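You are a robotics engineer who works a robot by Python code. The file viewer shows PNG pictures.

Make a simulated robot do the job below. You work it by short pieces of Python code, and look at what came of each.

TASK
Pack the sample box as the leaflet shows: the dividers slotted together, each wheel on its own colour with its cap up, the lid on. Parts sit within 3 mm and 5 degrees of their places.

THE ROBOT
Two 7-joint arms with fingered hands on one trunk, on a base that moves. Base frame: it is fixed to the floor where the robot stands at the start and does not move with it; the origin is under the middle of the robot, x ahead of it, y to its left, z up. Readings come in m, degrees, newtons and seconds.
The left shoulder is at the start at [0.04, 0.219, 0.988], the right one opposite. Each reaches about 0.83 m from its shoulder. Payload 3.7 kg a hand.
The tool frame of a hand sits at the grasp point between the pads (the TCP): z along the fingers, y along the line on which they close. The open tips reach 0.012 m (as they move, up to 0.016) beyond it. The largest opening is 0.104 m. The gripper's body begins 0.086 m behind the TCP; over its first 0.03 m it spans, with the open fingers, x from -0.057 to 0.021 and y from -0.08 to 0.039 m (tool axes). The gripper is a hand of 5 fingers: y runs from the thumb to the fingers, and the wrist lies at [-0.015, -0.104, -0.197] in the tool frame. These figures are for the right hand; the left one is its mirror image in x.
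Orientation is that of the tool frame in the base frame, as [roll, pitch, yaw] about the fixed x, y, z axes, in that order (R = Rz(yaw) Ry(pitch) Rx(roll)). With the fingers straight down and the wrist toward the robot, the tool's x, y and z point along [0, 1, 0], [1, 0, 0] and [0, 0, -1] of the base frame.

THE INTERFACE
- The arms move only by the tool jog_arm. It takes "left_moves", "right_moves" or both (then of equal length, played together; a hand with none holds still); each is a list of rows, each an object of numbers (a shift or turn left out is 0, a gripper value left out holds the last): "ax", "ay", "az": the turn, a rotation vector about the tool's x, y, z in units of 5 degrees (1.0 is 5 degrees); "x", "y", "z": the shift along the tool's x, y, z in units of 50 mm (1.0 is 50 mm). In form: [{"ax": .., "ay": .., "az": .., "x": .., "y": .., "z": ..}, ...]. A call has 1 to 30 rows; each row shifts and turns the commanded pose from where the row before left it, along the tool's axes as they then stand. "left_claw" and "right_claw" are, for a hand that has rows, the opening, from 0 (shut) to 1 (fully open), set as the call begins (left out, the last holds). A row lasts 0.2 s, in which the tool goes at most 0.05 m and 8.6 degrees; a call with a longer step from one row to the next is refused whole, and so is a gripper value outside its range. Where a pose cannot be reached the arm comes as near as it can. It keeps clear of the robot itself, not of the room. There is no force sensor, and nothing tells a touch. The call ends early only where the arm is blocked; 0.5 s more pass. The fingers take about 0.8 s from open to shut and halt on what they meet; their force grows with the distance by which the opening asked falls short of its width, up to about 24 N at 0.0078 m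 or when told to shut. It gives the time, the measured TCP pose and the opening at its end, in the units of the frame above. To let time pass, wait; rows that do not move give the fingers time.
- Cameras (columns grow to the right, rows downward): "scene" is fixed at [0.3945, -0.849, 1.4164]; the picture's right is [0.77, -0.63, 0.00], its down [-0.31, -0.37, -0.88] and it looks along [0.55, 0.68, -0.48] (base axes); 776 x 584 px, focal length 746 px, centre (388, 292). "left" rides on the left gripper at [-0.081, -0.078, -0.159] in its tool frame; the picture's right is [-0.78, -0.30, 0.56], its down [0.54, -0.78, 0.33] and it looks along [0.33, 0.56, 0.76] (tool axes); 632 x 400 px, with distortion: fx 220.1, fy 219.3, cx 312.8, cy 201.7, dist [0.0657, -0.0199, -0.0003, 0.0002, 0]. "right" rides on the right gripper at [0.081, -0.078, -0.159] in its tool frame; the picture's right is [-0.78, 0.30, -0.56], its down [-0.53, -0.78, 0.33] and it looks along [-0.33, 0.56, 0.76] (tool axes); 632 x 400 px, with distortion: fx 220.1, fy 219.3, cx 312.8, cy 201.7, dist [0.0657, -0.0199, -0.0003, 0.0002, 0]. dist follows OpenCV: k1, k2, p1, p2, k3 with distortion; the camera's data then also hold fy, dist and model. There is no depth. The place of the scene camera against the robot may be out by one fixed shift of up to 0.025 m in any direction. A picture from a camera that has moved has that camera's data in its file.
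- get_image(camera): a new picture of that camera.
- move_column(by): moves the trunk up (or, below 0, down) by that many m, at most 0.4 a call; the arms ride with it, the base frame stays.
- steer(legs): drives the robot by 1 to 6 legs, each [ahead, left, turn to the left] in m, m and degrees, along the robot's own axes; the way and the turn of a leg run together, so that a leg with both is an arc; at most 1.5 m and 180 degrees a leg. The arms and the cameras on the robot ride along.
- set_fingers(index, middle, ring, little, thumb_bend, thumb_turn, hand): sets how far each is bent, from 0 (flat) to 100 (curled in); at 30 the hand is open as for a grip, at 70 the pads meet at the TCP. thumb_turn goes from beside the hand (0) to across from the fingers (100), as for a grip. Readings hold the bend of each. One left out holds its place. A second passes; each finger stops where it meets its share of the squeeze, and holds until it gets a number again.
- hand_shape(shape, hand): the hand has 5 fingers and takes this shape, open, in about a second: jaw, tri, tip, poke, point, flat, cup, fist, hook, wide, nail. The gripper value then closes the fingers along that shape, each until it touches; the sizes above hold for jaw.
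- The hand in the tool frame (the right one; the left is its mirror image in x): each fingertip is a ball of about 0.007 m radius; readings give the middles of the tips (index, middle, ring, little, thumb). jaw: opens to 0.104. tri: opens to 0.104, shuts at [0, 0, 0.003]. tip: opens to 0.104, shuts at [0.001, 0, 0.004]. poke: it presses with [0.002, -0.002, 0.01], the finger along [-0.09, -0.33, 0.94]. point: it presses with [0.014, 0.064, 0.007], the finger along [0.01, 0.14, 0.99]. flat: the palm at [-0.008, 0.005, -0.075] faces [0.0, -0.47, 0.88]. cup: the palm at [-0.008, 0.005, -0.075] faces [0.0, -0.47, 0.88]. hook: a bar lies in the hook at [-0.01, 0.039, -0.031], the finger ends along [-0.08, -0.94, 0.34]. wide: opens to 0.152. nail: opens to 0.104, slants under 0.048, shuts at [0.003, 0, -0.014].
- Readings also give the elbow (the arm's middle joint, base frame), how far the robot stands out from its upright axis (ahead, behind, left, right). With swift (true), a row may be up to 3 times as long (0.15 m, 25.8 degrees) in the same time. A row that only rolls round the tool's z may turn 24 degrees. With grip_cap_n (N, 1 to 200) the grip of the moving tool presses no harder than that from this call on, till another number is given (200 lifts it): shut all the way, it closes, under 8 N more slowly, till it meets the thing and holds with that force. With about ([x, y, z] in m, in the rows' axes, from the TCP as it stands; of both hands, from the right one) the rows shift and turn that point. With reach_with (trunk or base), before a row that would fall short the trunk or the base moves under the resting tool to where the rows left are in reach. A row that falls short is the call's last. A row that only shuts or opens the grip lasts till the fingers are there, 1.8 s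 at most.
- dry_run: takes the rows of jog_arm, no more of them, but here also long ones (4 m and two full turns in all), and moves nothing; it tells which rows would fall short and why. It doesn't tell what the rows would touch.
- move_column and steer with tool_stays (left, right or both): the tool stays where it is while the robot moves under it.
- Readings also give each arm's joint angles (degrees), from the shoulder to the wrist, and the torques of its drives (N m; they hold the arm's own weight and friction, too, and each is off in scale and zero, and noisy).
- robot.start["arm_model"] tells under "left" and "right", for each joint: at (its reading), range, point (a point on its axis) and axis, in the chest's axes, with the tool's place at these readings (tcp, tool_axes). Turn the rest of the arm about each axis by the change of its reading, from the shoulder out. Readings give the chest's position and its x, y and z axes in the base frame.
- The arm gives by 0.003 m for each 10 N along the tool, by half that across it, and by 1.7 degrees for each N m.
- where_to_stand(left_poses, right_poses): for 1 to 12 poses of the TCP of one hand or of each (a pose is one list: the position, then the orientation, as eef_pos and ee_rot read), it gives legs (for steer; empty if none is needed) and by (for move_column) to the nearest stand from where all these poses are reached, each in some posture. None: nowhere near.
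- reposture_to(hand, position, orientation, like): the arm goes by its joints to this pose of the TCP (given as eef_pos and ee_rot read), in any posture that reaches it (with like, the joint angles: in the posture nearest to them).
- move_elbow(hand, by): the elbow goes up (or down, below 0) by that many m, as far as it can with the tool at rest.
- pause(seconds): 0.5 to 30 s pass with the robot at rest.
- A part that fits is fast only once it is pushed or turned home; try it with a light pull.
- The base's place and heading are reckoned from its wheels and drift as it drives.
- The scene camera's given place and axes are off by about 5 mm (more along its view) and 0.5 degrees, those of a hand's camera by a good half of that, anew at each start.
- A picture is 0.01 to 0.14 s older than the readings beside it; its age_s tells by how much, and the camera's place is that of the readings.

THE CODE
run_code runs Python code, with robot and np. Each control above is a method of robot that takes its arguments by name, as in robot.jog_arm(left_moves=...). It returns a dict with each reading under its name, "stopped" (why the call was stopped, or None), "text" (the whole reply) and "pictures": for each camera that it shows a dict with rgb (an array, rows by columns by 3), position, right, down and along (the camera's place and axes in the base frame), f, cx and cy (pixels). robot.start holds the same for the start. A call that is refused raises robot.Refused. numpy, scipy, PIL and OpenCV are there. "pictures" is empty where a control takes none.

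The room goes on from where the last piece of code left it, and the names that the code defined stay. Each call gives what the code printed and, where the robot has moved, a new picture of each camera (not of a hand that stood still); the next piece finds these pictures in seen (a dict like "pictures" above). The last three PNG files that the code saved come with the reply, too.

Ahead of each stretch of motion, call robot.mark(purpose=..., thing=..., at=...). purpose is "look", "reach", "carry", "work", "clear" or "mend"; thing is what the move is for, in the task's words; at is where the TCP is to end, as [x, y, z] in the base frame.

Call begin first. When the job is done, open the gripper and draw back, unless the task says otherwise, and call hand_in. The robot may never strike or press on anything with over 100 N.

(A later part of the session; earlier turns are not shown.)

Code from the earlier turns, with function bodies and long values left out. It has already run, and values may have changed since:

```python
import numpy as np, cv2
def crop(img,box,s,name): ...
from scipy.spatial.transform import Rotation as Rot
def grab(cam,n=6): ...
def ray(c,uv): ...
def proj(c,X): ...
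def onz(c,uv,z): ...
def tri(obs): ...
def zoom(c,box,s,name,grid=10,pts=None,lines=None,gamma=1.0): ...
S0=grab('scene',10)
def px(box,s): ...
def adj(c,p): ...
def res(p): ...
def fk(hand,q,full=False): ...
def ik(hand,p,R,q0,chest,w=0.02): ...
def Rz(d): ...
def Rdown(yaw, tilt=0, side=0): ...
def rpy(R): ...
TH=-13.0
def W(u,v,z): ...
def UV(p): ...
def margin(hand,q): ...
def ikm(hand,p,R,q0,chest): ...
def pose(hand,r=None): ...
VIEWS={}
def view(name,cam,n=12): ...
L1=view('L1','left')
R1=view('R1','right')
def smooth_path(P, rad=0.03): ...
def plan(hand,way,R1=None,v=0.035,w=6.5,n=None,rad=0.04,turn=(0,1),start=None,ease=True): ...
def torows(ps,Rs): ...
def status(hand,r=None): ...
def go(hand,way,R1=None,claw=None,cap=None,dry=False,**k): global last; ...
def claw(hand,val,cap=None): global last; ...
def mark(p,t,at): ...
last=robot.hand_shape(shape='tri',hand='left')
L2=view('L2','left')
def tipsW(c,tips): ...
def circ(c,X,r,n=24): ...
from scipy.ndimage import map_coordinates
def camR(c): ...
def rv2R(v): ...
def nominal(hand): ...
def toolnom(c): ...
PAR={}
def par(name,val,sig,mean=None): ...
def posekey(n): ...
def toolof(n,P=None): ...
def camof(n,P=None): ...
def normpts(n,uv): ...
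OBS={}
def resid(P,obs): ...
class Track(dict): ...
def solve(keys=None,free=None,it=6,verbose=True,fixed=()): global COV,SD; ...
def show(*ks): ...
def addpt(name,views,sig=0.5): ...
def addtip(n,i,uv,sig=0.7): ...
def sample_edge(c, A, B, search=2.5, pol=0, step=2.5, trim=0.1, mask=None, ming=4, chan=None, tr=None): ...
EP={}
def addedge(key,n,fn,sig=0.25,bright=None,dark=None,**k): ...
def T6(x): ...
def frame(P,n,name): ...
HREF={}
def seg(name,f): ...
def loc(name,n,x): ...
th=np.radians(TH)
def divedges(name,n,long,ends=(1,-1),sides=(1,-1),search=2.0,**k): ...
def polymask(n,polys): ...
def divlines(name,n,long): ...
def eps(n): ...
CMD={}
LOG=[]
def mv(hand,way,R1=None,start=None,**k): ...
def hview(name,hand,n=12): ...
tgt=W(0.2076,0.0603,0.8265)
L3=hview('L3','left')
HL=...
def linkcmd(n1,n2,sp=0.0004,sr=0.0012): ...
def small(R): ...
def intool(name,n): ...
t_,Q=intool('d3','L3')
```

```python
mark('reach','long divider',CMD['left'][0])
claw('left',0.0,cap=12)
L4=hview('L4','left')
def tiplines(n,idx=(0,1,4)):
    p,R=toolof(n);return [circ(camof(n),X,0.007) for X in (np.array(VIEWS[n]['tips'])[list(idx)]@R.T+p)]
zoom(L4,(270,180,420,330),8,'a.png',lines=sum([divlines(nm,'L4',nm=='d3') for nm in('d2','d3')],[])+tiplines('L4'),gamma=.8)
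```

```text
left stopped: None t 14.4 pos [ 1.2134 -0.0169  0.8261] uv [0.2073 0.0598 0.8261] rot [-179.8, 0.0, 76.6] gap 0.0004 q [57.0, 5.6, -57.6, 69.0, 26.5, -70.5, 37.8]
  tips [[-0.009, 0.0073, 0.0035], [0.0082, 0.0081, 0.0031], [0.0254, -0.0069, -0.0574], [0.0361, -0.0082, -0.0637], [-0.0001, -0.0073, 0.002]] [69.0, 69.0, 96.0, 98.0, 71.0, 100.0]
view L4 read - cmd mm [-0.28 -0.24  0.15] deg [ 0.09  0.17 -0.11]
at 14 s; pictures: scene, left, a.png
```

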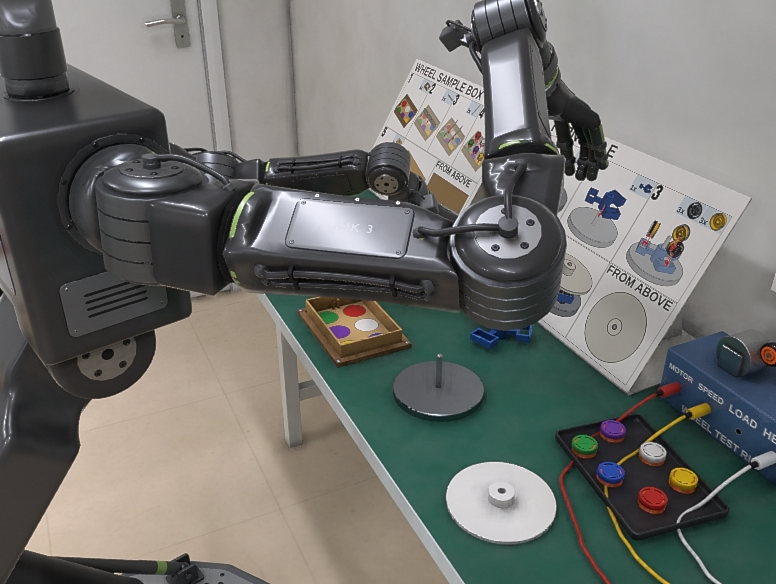

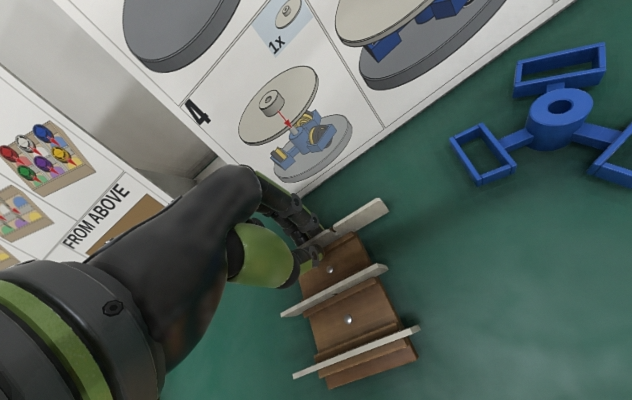

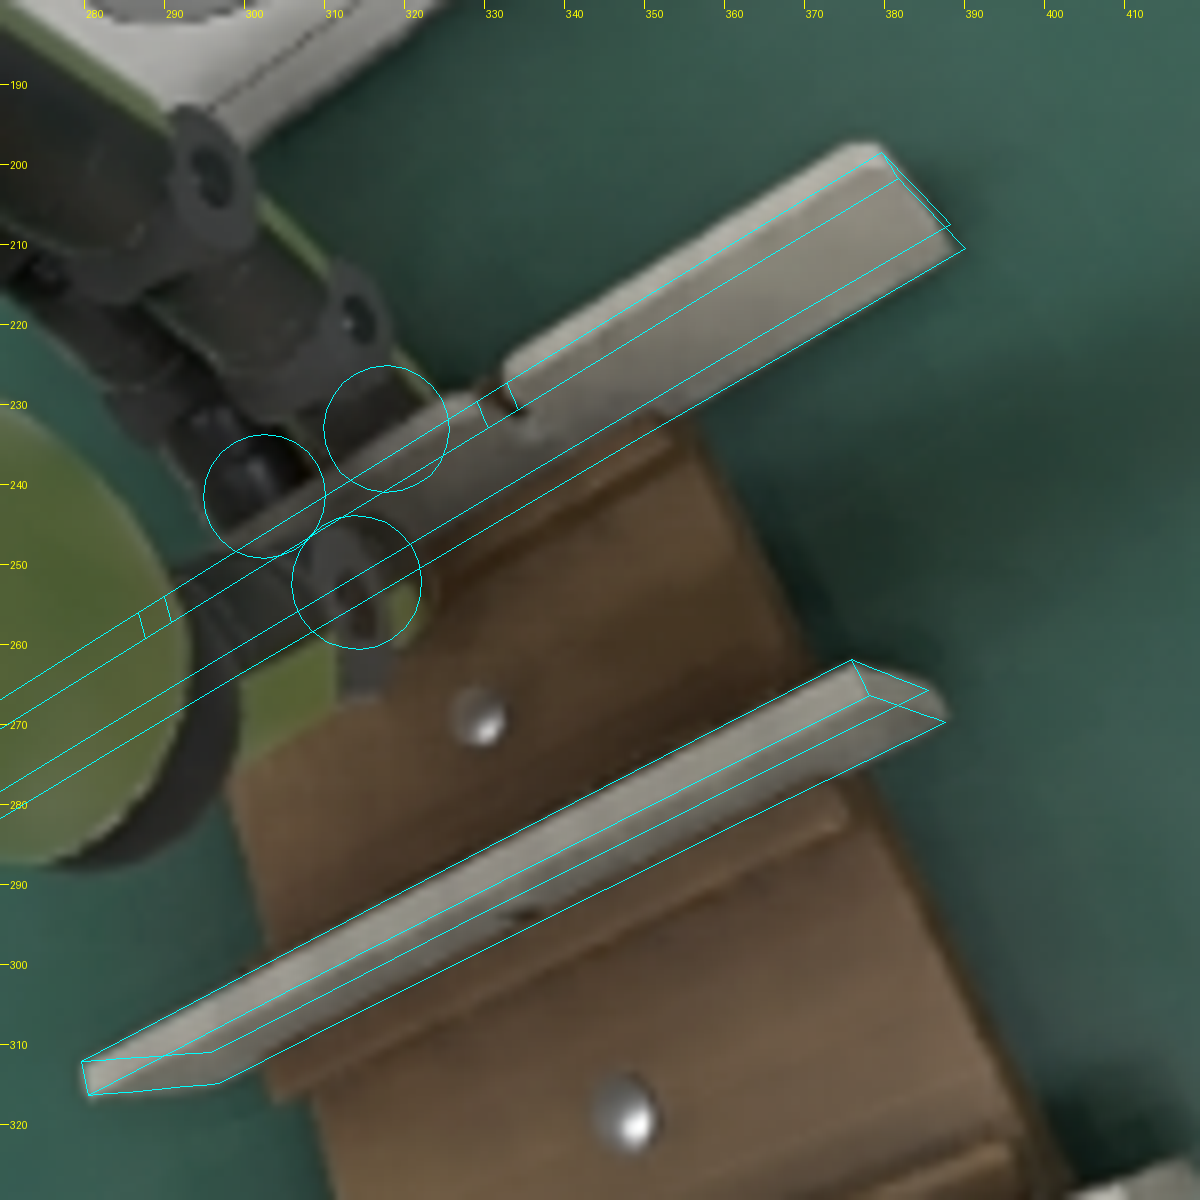

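```python
HL2=[(0,262),(80,258),(200,175),(225,160),(255,163),(290,176),(305,203),(320,215),(324,226),(300,243),(291,250),(312,243),(320,245),(326,256),(322,266),(300,280),(285,291),(260,291),(225,285),(215,320),(170,375),(165,400),(0,400)]
polymask('L4',[HL2]);linkcmd('L3','L4',0.0003,0.0008)
def heldpar(name,src,n,sig=(.003,.002,.003,.15,.05,.05)):
    t_,Q=intool(src,n);HREF[name]=Q;par(name,list(t_)+[0,0,0],sig)
def faceedges(name,n,long,side,end,rng,search=2.0,ch=0.003,vert=True,**k):
    # bottom edge of the face on `side` between rng (fractions of the half length), and the upright edge at `end`
    Li=2 if long else 1;cnt=0
    for i,(a_,b_) in enumerate(rng):
        f=lambda P,a_=a_,b_=b_:[[side*P['dd'][0]/2,y*P['dd'][Li]/2,-P['dd'][5]] for y in(a_,b_)]
        cnt+=addedge((name,'bot',i,side),n,seg(name,f),search=search,trim=0.02,**(k or dict(bright=loc(name,n,[side*.0015,0,-.005]))))
    return cnt
def vertedge(name,n,long,side,end,search=2.0,tr=(0.2,0.7),**k):
    Li=2 if long else 1
    f=lambda P:[[side*P['dd'][0]/2,end*P['dd'][Li]/2,z] for z in(0,-P['dd'][5])]
    return addedge((name,'vert',end,side),n,seg(name,f),search=search,tr=tr,step=2,**(k or dict(bright=loc(name,n,[side*.0015,0,-.011]))))
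# height of the dividers from their free bottom edges in the rack
for n in('L2','L3','L1'):
    faceedges('d3',n,True,-1,-1,[(-0.92,-0.6)])
faceedges('d3','L1',True,-1,-1,[(0.6,0.92)]);faceedges('d3','R1',True,-1,-1,[(0.6,0.92),(-0.92,-0.6)]);faceedges('d3','S0',True,-1,-1,[(0.7,0.92),(-0.92,-0.65)])
heldpar('h:d3','d3','L3');PAR['h:d3'][1]+=0.002;PAR['h:d3'][3]=0.09
for rep in range(3):
    for nm in('d1','d2'): divedges(nm,'L4',False)
    divedges('h:d3','L4',True,ends=(-1,));faceedges('h:d3','L4',True,-1,-1,[(-0.92,-0.55)]);vertedge('h:d3','L4',True,1,-1)
    rr=solve()
show('dd','h:d3','m_left');print(np.degrees(PAR['h:d3'][3:]))
zoom(L4,(280,185,400,275),11,'a.png',lines=divlines('h:d3','L4',True),pts=eps('L4'),gamma=.8)
zoom(L4,(280,185,400,275),11,'b.png',gamma=.8)
zoom(L3,(280,185,400,275),11,'c.png',gamma=.8)
```

```text
rms px {'L1': 0.11, 'R1': 0.18, 'S0': 0.15, 'L2': 0.27, 'L0': 0.36, 'R0': 0.21, 'L3': 0.17, 'L4': 0.17}
rms px {'L1': 0.11, 'R1': 0.18, 'S0': 0.14, 'L2': 0.27, 'L0': 0.36, 'R0': 0.21, 'L3': 0.18, 'L4': 0.16}
rms px {'L1': 0.11, 'R1': 0.18, 'S0': 0.14, 'L2': 0.27, 'L0': 0.36, 'R0': 0.21, 'L3': 0.18, 'L4': 0.13}
dd [  3.2   91.13 140.43  48.07   3.96  21.56] +- [0.04 0.26 0.37 0.23 0.17 0.27]
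h:d3 [ -0.34   1.93  -2.43 138.82  18.66 -15.35] +- [ 0.65  0.83  1.33 11.64 15.81 10.39]
m_left [-4.03 -1.23  0.74  4.81  6.62  2.22] +- [0.7  0.76 1.   2.66 2.06 1.97]
[ 7.954   1.0691 -0.8793]
at 14 s; pictures: a.png, b.png, c.png
```

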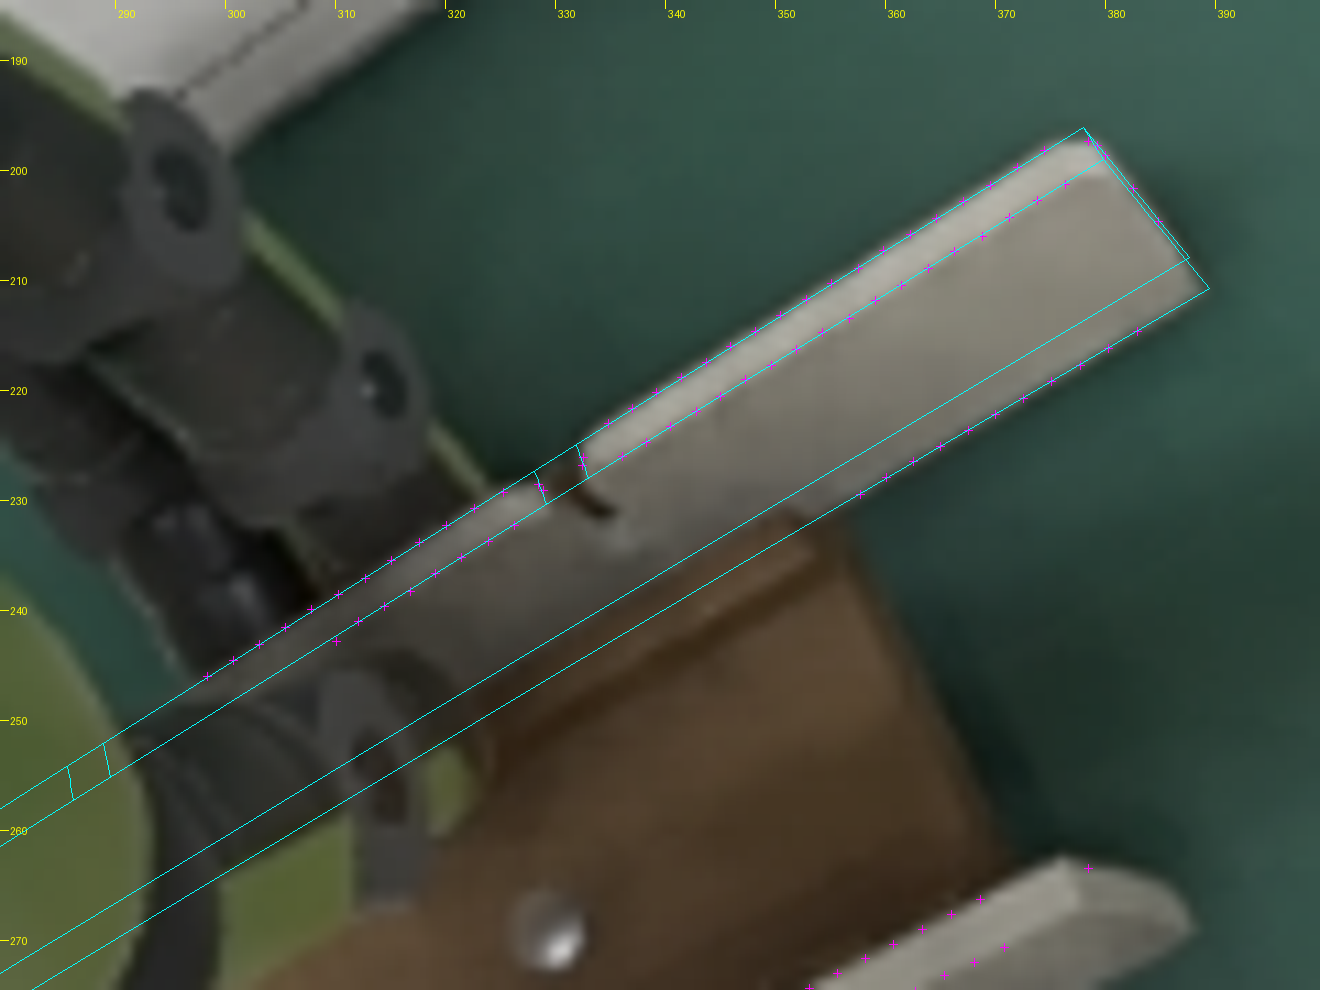

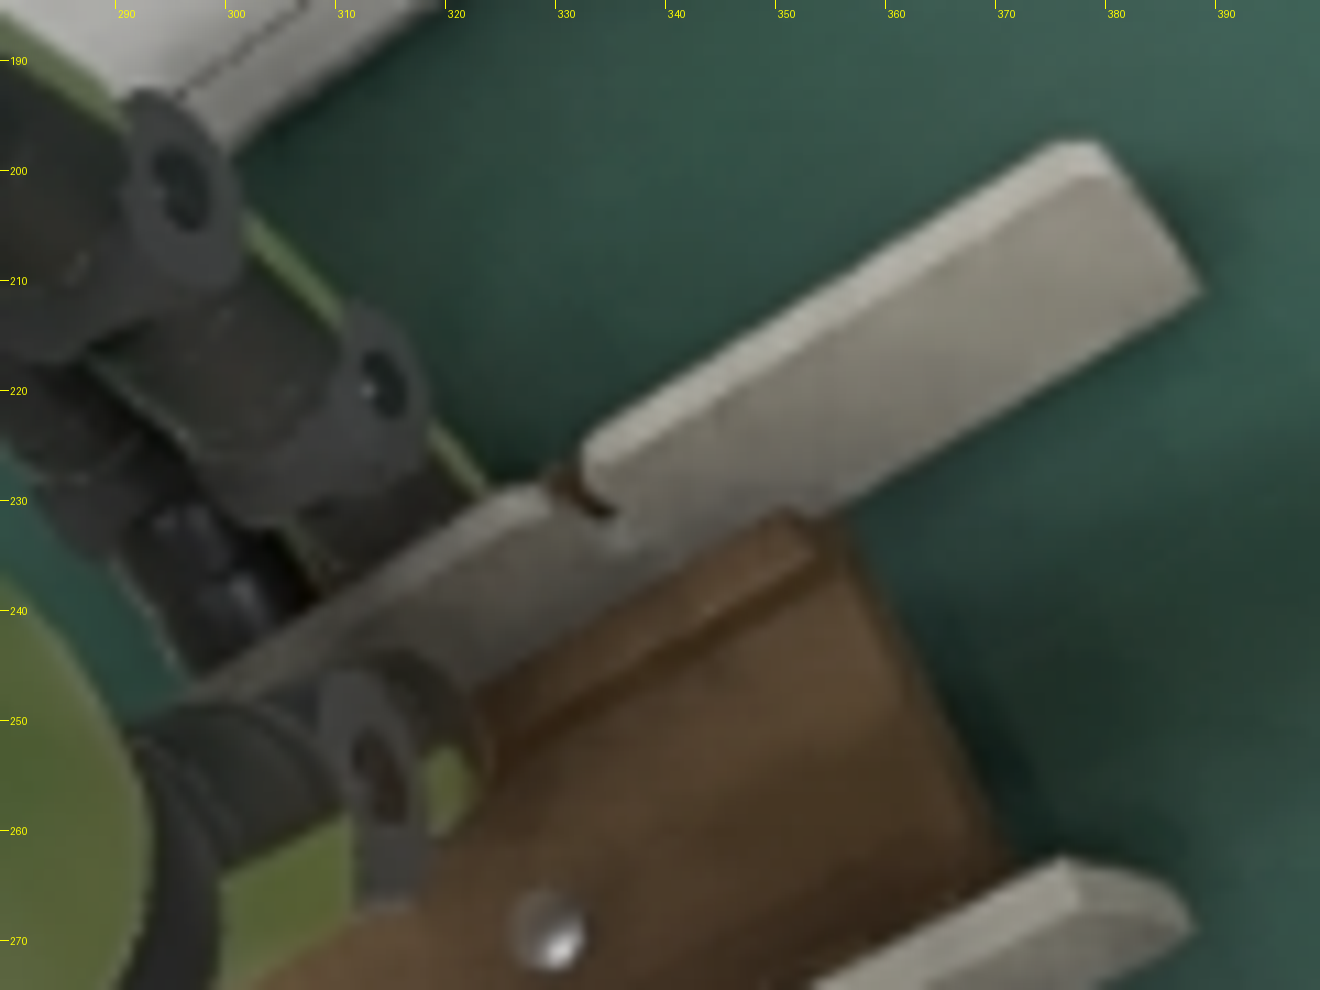

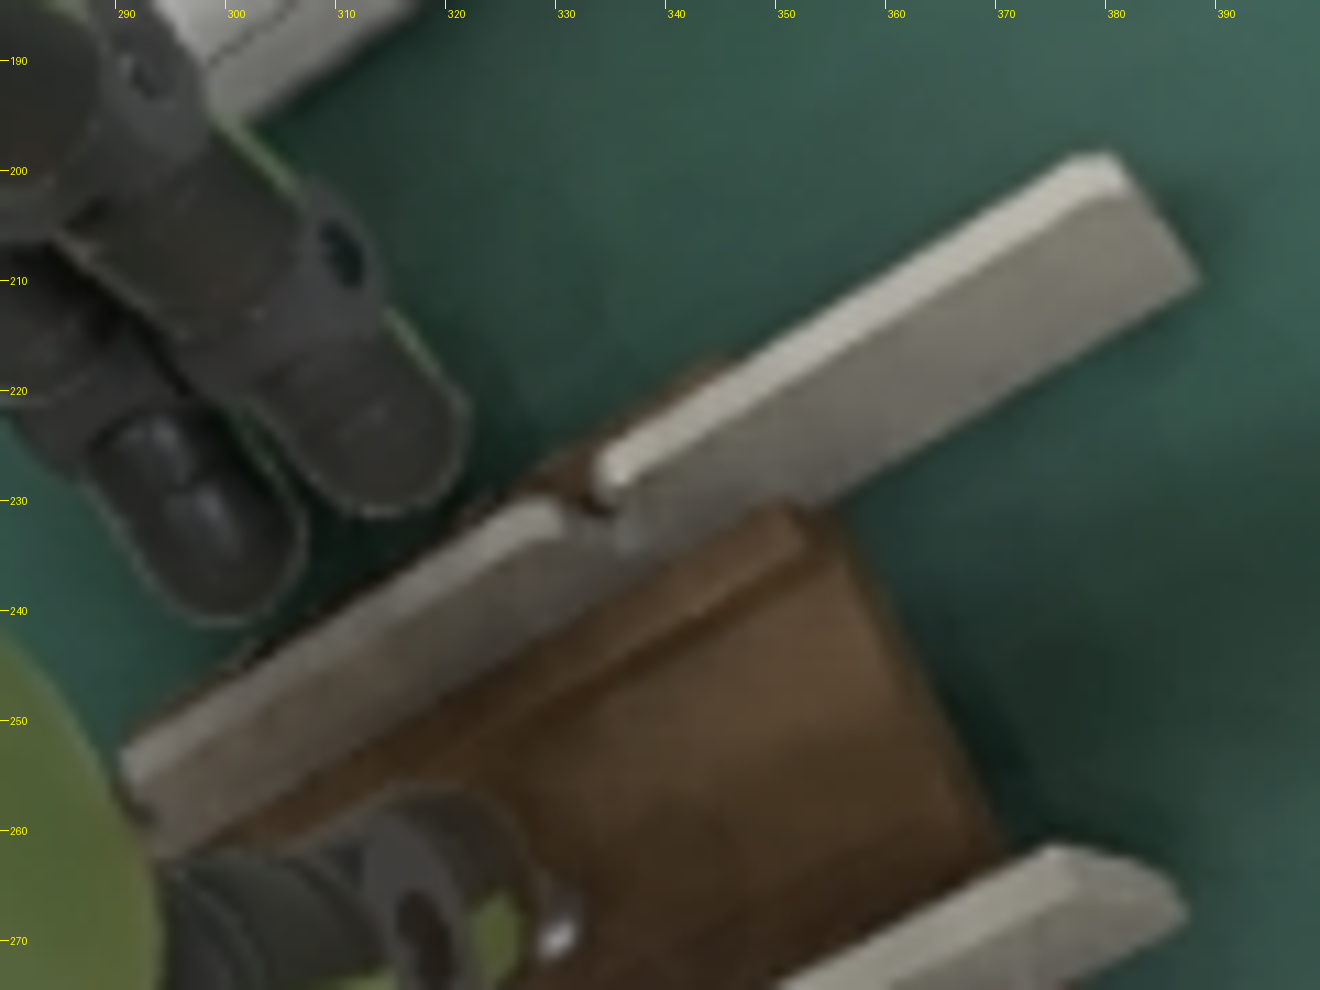

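```python
cs=np.array([PAR['p_'+k] for k in('boxNL','boxFL','boxFR','boxNR')]);print(UV(cs))
par('box',list(cs.mean(0))+[0,0,np.radians(-13.2)],[.01,.01,.01,.002,.002,.05])
par('bd',[0.099,0.147,0.003,0.026],[.004,.004,.001,.004]) # outer u, outer v, wall, inner depth
def rimseg(P,side,inner,z=0):
    a_,b_=P['bd'][0]/2-inner*P['bd'][2],P['bd'][1]/2-inner*P['bd'][2]
    return {'N':[[-a_,-b_,z],[-a_,b_,z]],'F':[[a_,-b_,z],[a_,b_,z]],'R':[[-a_,-b_,z],[a_,-b_,z]],'L':[[-a_,b_,z],[a_,b_,z]]}[side]
def boxedges(n,sides='NFRL',search=1.8,name='box',skip=(),**k):
    cnt={}
    for s_ in sides:
        mid=loc(name,n,np.mean(rimseg(PAR,s_,0.5),0))
        for inner in(0,1):
            if (s_,inner) in skip: continue
            cnt[s_,inner]=addedge((name,s_,inner),n,seg(name,lambda P,s_=s_,inner=inner:rimseg(P,s_,inner)),bright=mid,search=search,trim=0.06,chan=(.6,.4,0),step=3,**k)
    return cnt
def boxlines(n,floor=True):
    c=camof(n);out=[]
    for s_ in 'NFRL':
        for inner,z in((0,0),(1,0))+(((1,-PAR['bd'][3]),) if floor else ()):
            a_,b_=rimseg(PAR,s_,inner,z);out.append(proj(c,loc('box',n,np.linspace(a_,b_,12))))
    return out
for rep in range(3):
    for n in('S0','L0','R0'): boxedges(n)
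    if rep>0: boxedges('L1','FL');boxedges('R1','FR')
    rr=solve()
show('bd','m_left','odo');print(UV(PAR['box'][:3]),np.degrees(PAR['box'][3:]),SD['box']*1000)
zoom(S0,(290,275,420,375),10,'a.png',lines=boxlines('S0'),gamma=.8)
zoom(L1,(545,265,632,400),8,'b.png',lines=boxlines('L1'),gamma=.8)
zoom(R1,(0,215,100,370),7,'c.png',lines=boxlines('R1'),gamma=.8)
```

```text
[[-0.0485  0.0677  0.8309]
 [ 0.051   0.0691  0.8302]
 [ 0.0503 -0.0775  0.8304]
 [-0.0488 -0.0769  0.8303]]
rms px {'L1': 0.11, 'R1': 0.18, 'S0': 0.2, 'L2': 0.27, 'L0': 0.32, 'R0': 0.4, 'L3': 0.18, 'L4': 0.13}
rms px {'L1': 0.15, 'R1': 0.24, 'S0': 0.21, 'L2': 0.27, 'L0': 0.35, 'R0': 0.48, 'L3': 0.18, 'L4': 0.13}
rms px {'L1': 0.15, 'R1': 0.21, 'S0': 0.21, 'L2': 0.27, 'L0': 0.35, 'R0': 0.48, 'L3': 0.18, 'L4': 0.13}
bd [ 99.87 147.98   3.16  26.  ] +- [0.45 0.4  0.09 4.  ]
m_left [-4.02 -1.26  0.87  5.02  6.24  2.56] +- [0.67 0.74 0.93 2.49 1.93 1.87]
odo [ 6.27 -0.83 -0.08  0.23  1.49  4.62] +- [2.09 3.07 0.95 1.8  1.46 2.54]
[ 0.0011 -0.0042  0.8299] [ -0.0285   0.0142 -13.2576] [0.6916 0.6984 1.2911 1.7308 1.856  3.1103]
at 14 s; pictures: a.png, b.png, c.png
```

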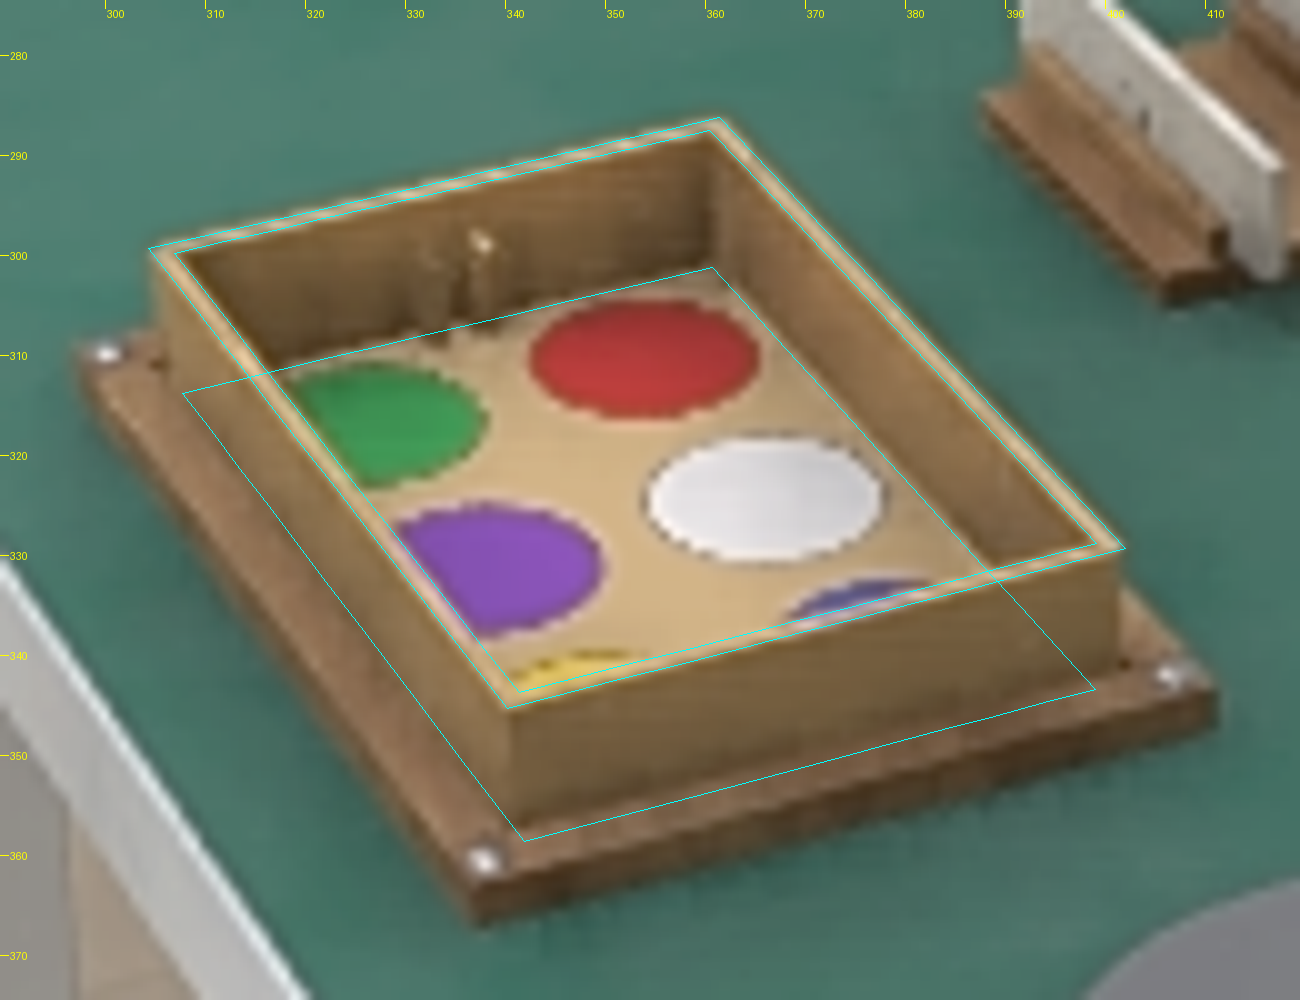

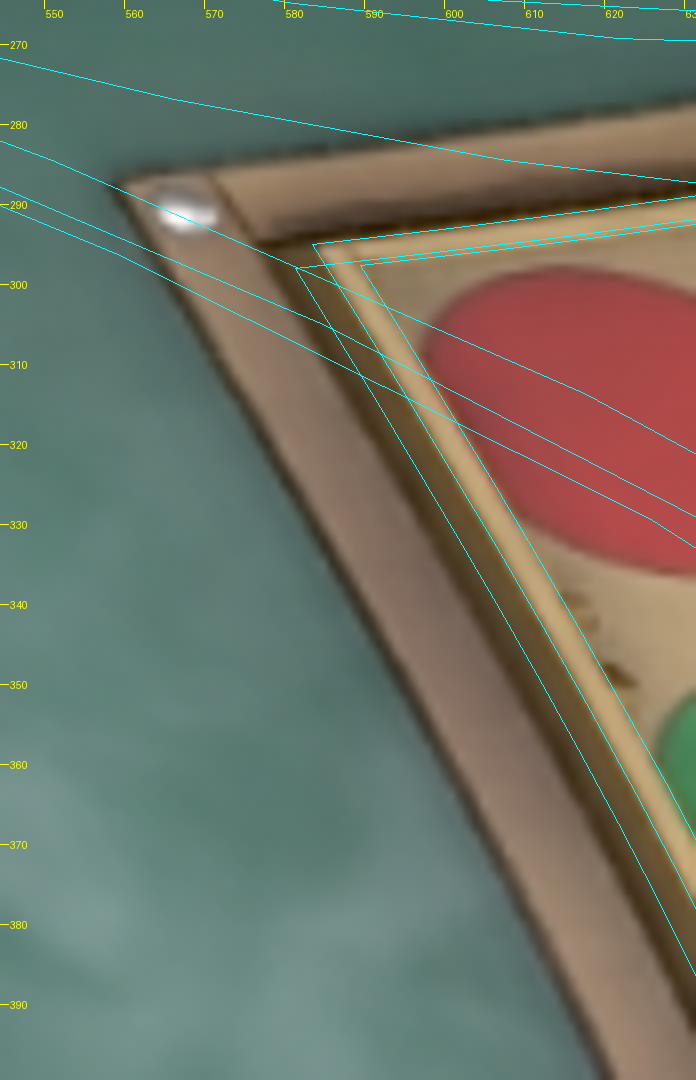

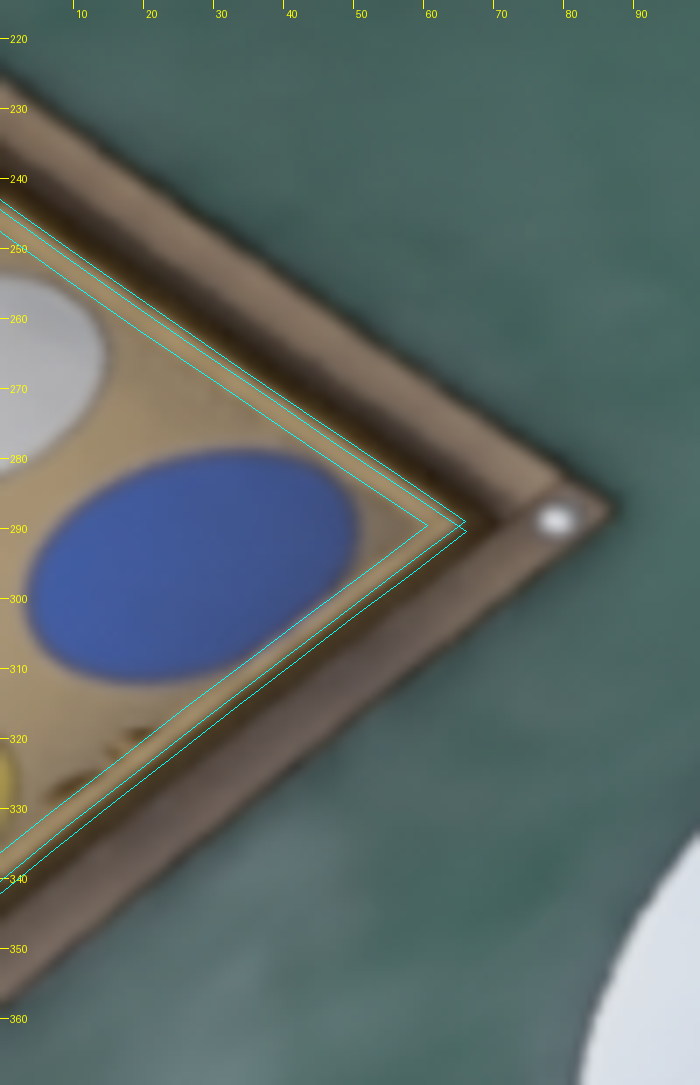

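```python
def BX(x,y,z): p,R=T6(PAR['box']);return p+Rz(np.degrees(PAR['box'][5]))@np.array([x,y,z])
def boxyaw(): return np.degrees(PAR['box'][5])
p0=CMD['left'][0];tgt=BX(0,0,0.031)
mark('carry','long divider',tgt)
mv('left',[p0+[0,0,0.052],tgt+[0,0,0.018],tgt],Rdown(boxyaw(),-8),v=0.028,rad=0.025,turn=(0.2,0.9))
print(last['left_fingertips'])
L5=hview('L5','left');S5=view('S5','scene',6);R5=view('R5','right');R5['same']='R1'
zoom(L5,(250,160,470,350),6,'a.png',lines=divlines('h:d3','L5',True)+boxlines('L5',False),gamma=.8)
zoom(S5,(280,255,420,375),9,'b.png',gamma=.8)
```

```text
left stopped: None t 17.4 pos [ 0.9968 -0.032   0.8594] uv [-0.0004 -0.0037  0.8594] rot [172.0, 0.0, 76.8] gap 0.0005 q [42.4, 14.6, -69.2, 123.3, 6.7, -99.8, 62.3]
  rows 13 err mm [-1.4  0.8 -1.5] rot err [0.   0.   0.06]
[[-0.0082, 0.0063, 0.0042], [0.0086, 0.0078, 0.0031], [0.0245, -0.0039, -0.0658], [0.0368, -0.007, -0.0709], [-0.0001, -0.0073, 0.002]]
view L5 read - cmd mm [-1.53  0.8  -1.07] deg [0.03 0.   0.1 ]
at 17 s; pictures: scene, left, a.png, b.png
```

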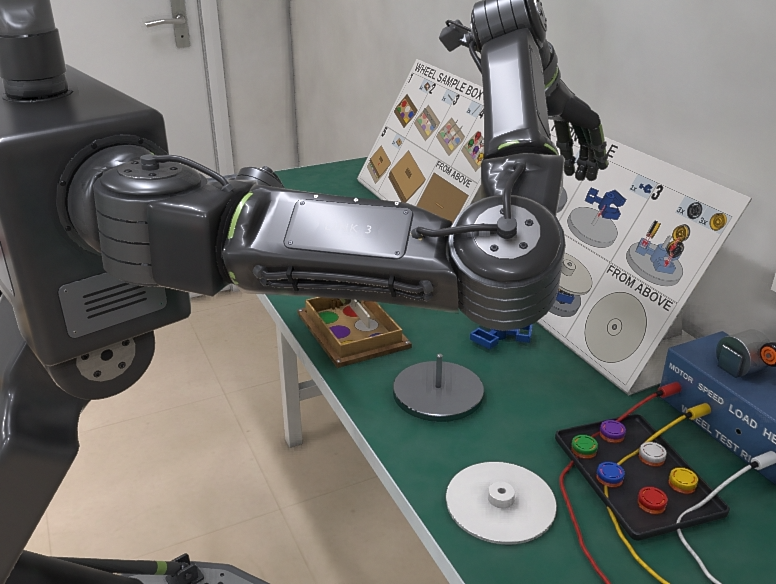

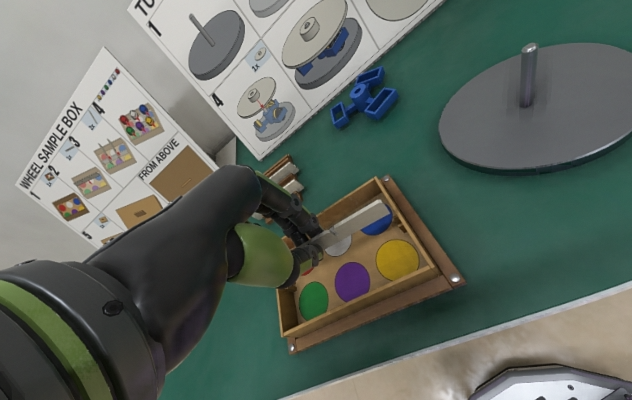

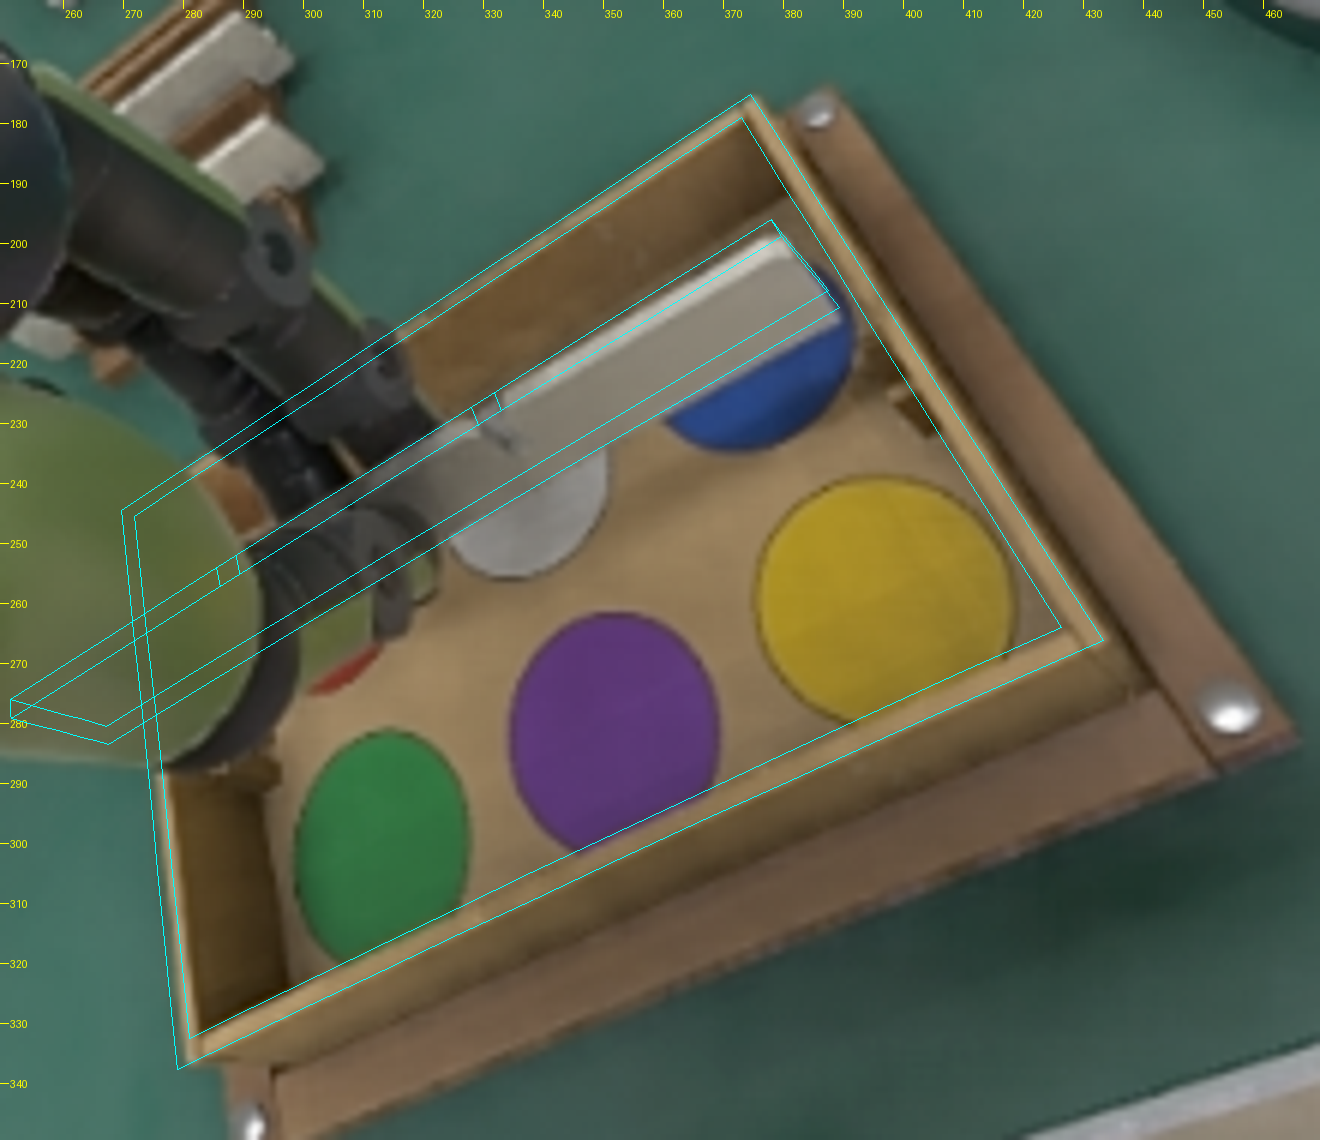

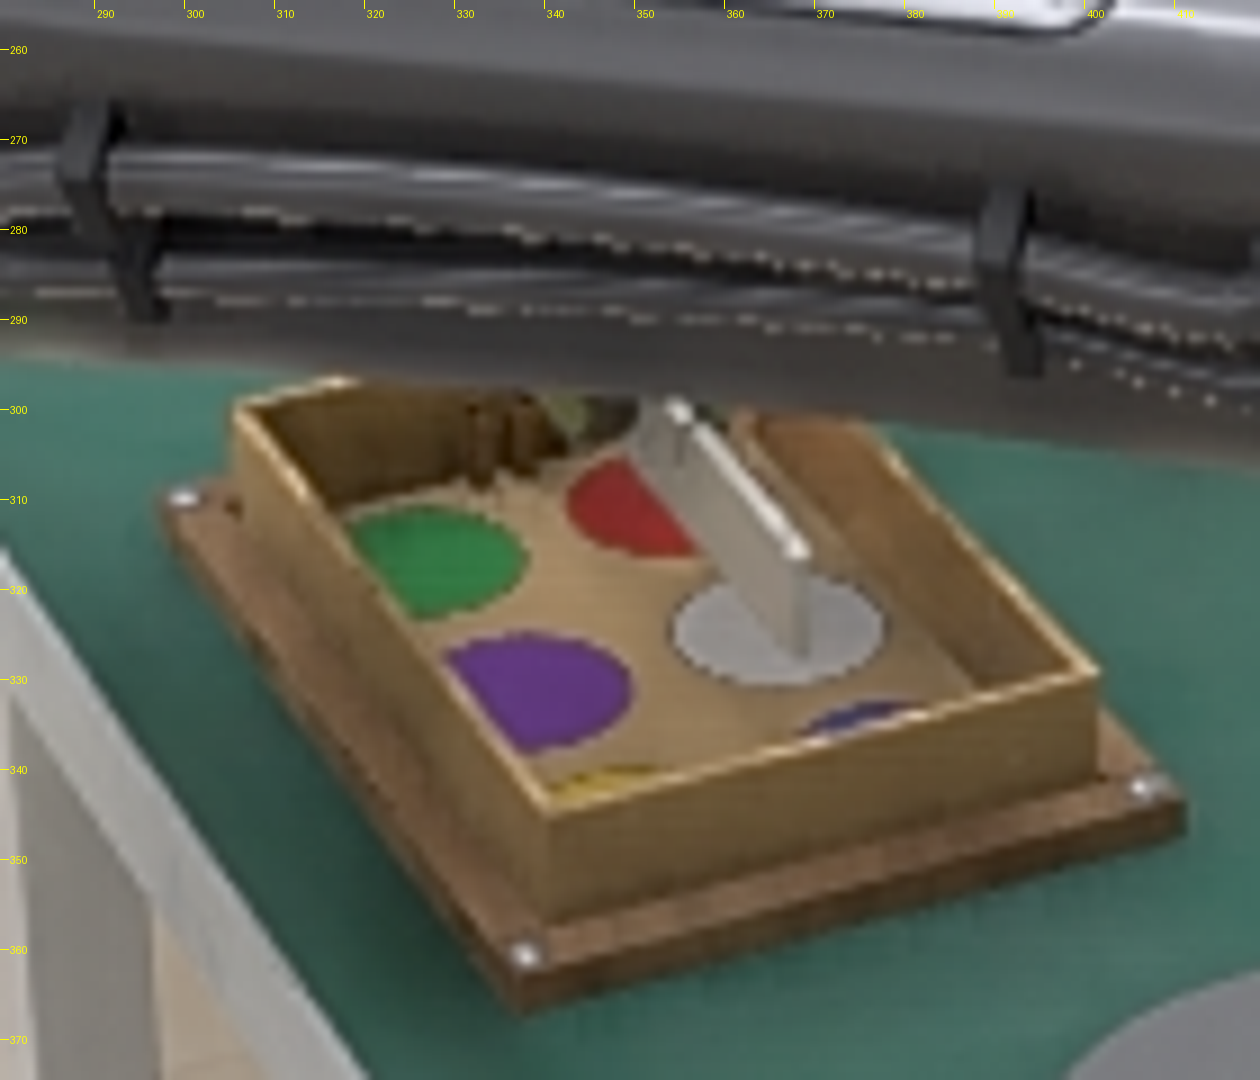

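```python
def frame(P,n,name):
    if name.startswith('h:'):
        p,R=toolof(VIEWS[n].get('with',n),P);x=P[name];return p+R@x[:3],R@rv2R(x[3:])@HREF[name]
    return T6(P[name])
S5['with']='L5';R5['with']='L5'
par('sp',[0.024,0.048,0.019],[.002,.002,.002])
SPOT={'red':(1,1),'white':(1,0),'blue':(1,-1),'green':(-1,1),'purple':(-1,0),'yellow':(-1,-1)}
def prep(n):
    c=camof(n);src=VIEWS[n]
    if '_s' not in src:
        from scipy.ndimage import spline_filter
        src['_f']=src['rgb'].astype(np.float32);src['_s']=[spline_filter(src['_f'][:,:,k],3) for k in range(3)]
    c['_f']=src['_f'];c['_s']=src['_s'];return c
def addcircle(key,n,cf,vis=None,chan=None,pol=0,search=2.0,N=36,sig=0.3,ming=4,angs=None):
    # cf(P,n)->(centre, e1, e2, radius)
    c=prep(n);cen,e1,e2,r_=cf(PAR,n);keep=[];uv=[];mask=VIEWS[n].get('mask')
    def tang(cen,e1,e2,r_,a_):
        a_=np.asarray(a_)[:,None];X=cen+r_*(np.cos(a_)*e1+np.sin(a_)*e2);T=-np.sin(a_)*e1+np.cos(a_)*e2
        return np.stack([X-0.001*T,X+0.001*T],1)
    A=np.linspace(0,2*np.pi,N,endpoint=False) if angs is None else np.array(angs);uc=proj(c,cen)[0]
    for a_,(P0,P1) in zip(A,tang(cen,e1,e2,r_,A)):
        if vis is not None and not vis((P0+P1)/2,c): continue
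        ua,ub=proj(c,[P0,P1]);t=ub-ua;sg=np.sign(np.array([-t[1],t[0]])@(uc-ua))
        u=sample_edge(c,P0,P1,search=search,pol=pol*sg,chan=chan,mask=mask,tr=(0.5,0.5),ming=ming)
        if len(u): keep.append(a_);uv.append(u[0])
    OBS.pop((key,n),None);EP.pop((key,n),None)
    if len(uv)>=2:
        keep=np.array(keep);OBS[(key,n)]=('e',n,lambda P,n:tang(*cf(P,n),keep),normpts(n,np.array(uv)),sig);EP[(key,n)]=np.array(uv)
    return len(uv)
def inbox(X,c,m=0.002):
    p,R=T6(PAR['box']);x=(X-p)@R;o=(c['position']-p)@R;t=(0-x[2])/(o[2]-x[2]);y=x+(o-x)*t
    return abs(y[0])<PAR['bd'][0]/2-PAR['bd'][2]-m and abs(y[1])<PAR['bd'][1]/2-PAR['bd'][2]-m
def hitsplate(X,c,name,n,long,m=0.003):
    p,R=frame(PAR,n,name);x=(X-p)@R;o=(c['position']-p)@R;L=PAR['dd'][2 if long else 1]/2
    lo=np.array([-0.0015-m/2,-L-m,-0.022-m]);hi=np.array([0.0015+m/2,L+m,m]);d=o-x
    t0=(lo-x)/d;t1=(hi-x)/d;a_=np.minimum(t0,t1).max();b_=np.maximum(t0,t1).min();return b_>max(a_,0)
CH={'red':(0,-1,0),'white':(0,0,1),'blue':(-1,0,0),'green':(-1,0,0),'purple':(0,-1,0),'yellow':(0,0,-1)}
def spots(n,which=SPOT,plates=(),**k):
    out={}
    for s_ in which:
        i,j=SPOT[s_]
        def cf(P,n,i=i,j=j):
            p,R=T6(P['box']);return p+R@np.array([i*P['sp'][0],j*P['sp'][1],-P['bd'][3]]),R[:,0],R[:,1],P['sp'][2]
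        out[s_]=addcircle(('spot',s_),n,cf,vis=lambda X,c:inbox(X,c,0.003) and not any(hitsplate(X,c,nm,n,lg) for nm,lg in plates),chan=CH[s_],pol=1,**k)
    return out
polymask('L5',[HL2]);polymask('S5',[[(0,0),(776,0),(776,310),(420,306),(280,296),(0,296)]]);linkcmd('L4','L5',0.0012,0.003)
HREF['h:d3b']=HREF['h:d3'];par('h:d3b',PAR['h:d3']+[0,-0.0007,0,0,0,0.02],(.0015,.002,.0015,.1,.04,.04))
for rep in range(4):
    sr=3 if rep==0 else 1.8
    boxedges('L5',search=sr)
    if rep>0:
        for n in('S0','R1','L1'): spots(n,['red','green','purple','blue','yellow'] if n!='L1' else ['red'])
        spots('L5',['green','purple','blue','yellow'],plates=[('h:d3b',True)])
        divedges('h:d3b','L5',True,ends=(-1,));faceedges('h:d3b','L5',True,-1,-1,[(-0.92,-0.65)],chan=(1,0,0),bright=loc('h:d3b','L5',[-.0015,0,-.005]));vertedge('h:d3b','L5',True,1,-1,tr=(0.35,0.85),chan=(1,0,0),bright=loc('h:d3b','L5',[0,0,-.011]))
    rr=solve()
show('dd','bd','sp','h:d3b','m_left','v_L5')
def rel(name,n,ref='box'):
    p,R=T6(PAR[ref]);q,Q=frame(PAR,n,name);return R.T@(q-p),R.T@Q
def report(name,n,long):
    t_,Q=rel(name,n);L=PAR['dd'][2 if long else 1]/2;h=PAR['dd'][5]
    print('top mid',np.round(t_*1000,2),'euler',np.round(Rot.from_matrix(Q).as_euler('xyz',degrees=True),2),'bottom ends',np.round((t_+Q@[0,-L,-h])*1000,2),np.round((t_+Q@[0,L,-h])*1000,2))
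report('h:d3b','L5',True);print(UV(PAR['box'][:3]),np.degrees(PAR['box'][3:]))
zoom(L5,(270,165,445,345),7,'a.png',lines=divlines('h:d3b','L5',True)+boxlines('L5',False),pts=eps('L5'),gamma=.8)
zoom(S5,(330,290,390,340),20,'b.png',lines=divlines('h:d3b','S5',True),gamma=.8)
zoom(R5,(0,200,100,370),7,'c.png',lines=divlines('h:d3b','R5',True),gamma=.8)
```

```text
rms px {'L1': 0.13, 'R1': 0.21, 'S0': 0.22, 'L2': 0.27, 'L0': 0.37, 'R0': 0.5, 'L3': 0.18, 'L4': 0.13, 'L5': 0.49}
rms px {'L1': 0.13, 'R1': 0.21, 'S0': 0.22, 'L2': 0.27, 'L0': 0.37, 'R0': 0.5, 'L3': 0.17, 'L4': 0.13, 'L5': 0.24}
rms px {'L1': 0.13, 'R1': 0.21, 'S0': 0.22, 'L2': 0.27, 'L0': 0.37, 'R0': 0.5, 'L3': 0.17, 'L4': 0.13, 'L5': 0.26}
rms px {'L1': 0.13, 'R1': 0.21, 'S0': 0.22, 'L2': 0.27, 'L0': 0.37, 'R0': 0.5, 'L3': 0.17, 'L4': 0.13, 'L5': 0.26}
dd [  3.21  91.25 140.48  48.26   4.22  21.56] +- [0.04 0.23 0.32 0.22 0.16 0.26]
bd [ 99.78 147.83   2.99  25.21] +- [0.25 0.29 0.07 0.18]
sp [24.21 47.88 19.2 ] +- [0.14 0.15 0.09]
h:d3b [ -0.18   1.83  -2.78 133.38  38.82   1.14] +- [ 0.46  0.63  1.   11.43 12.47  8.18]
m_left [-4.14 -0.78  1.09  2.92  5.94  1.78] +- [0.56 0.64 0.72 2.03 1.78 1.63]
v_L5 [ 0.12  0.3   0.27  0.49  0.68 -0.26] +- [0.39 0.36 0.38 1.29 1.33 1.26]
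top mid [-0.17  1.29 34.03] euler [ 2.34 -0.44  0.21] bottom ends [  0.27 -68.     9.62] [-0.29 72.36 15.36]
[ 0.0013 -0.0046  0.829 ] [ -0.0501  -0.0116 -13.1922]
at 17 s; pictures: a.png, b.png, c.png
```

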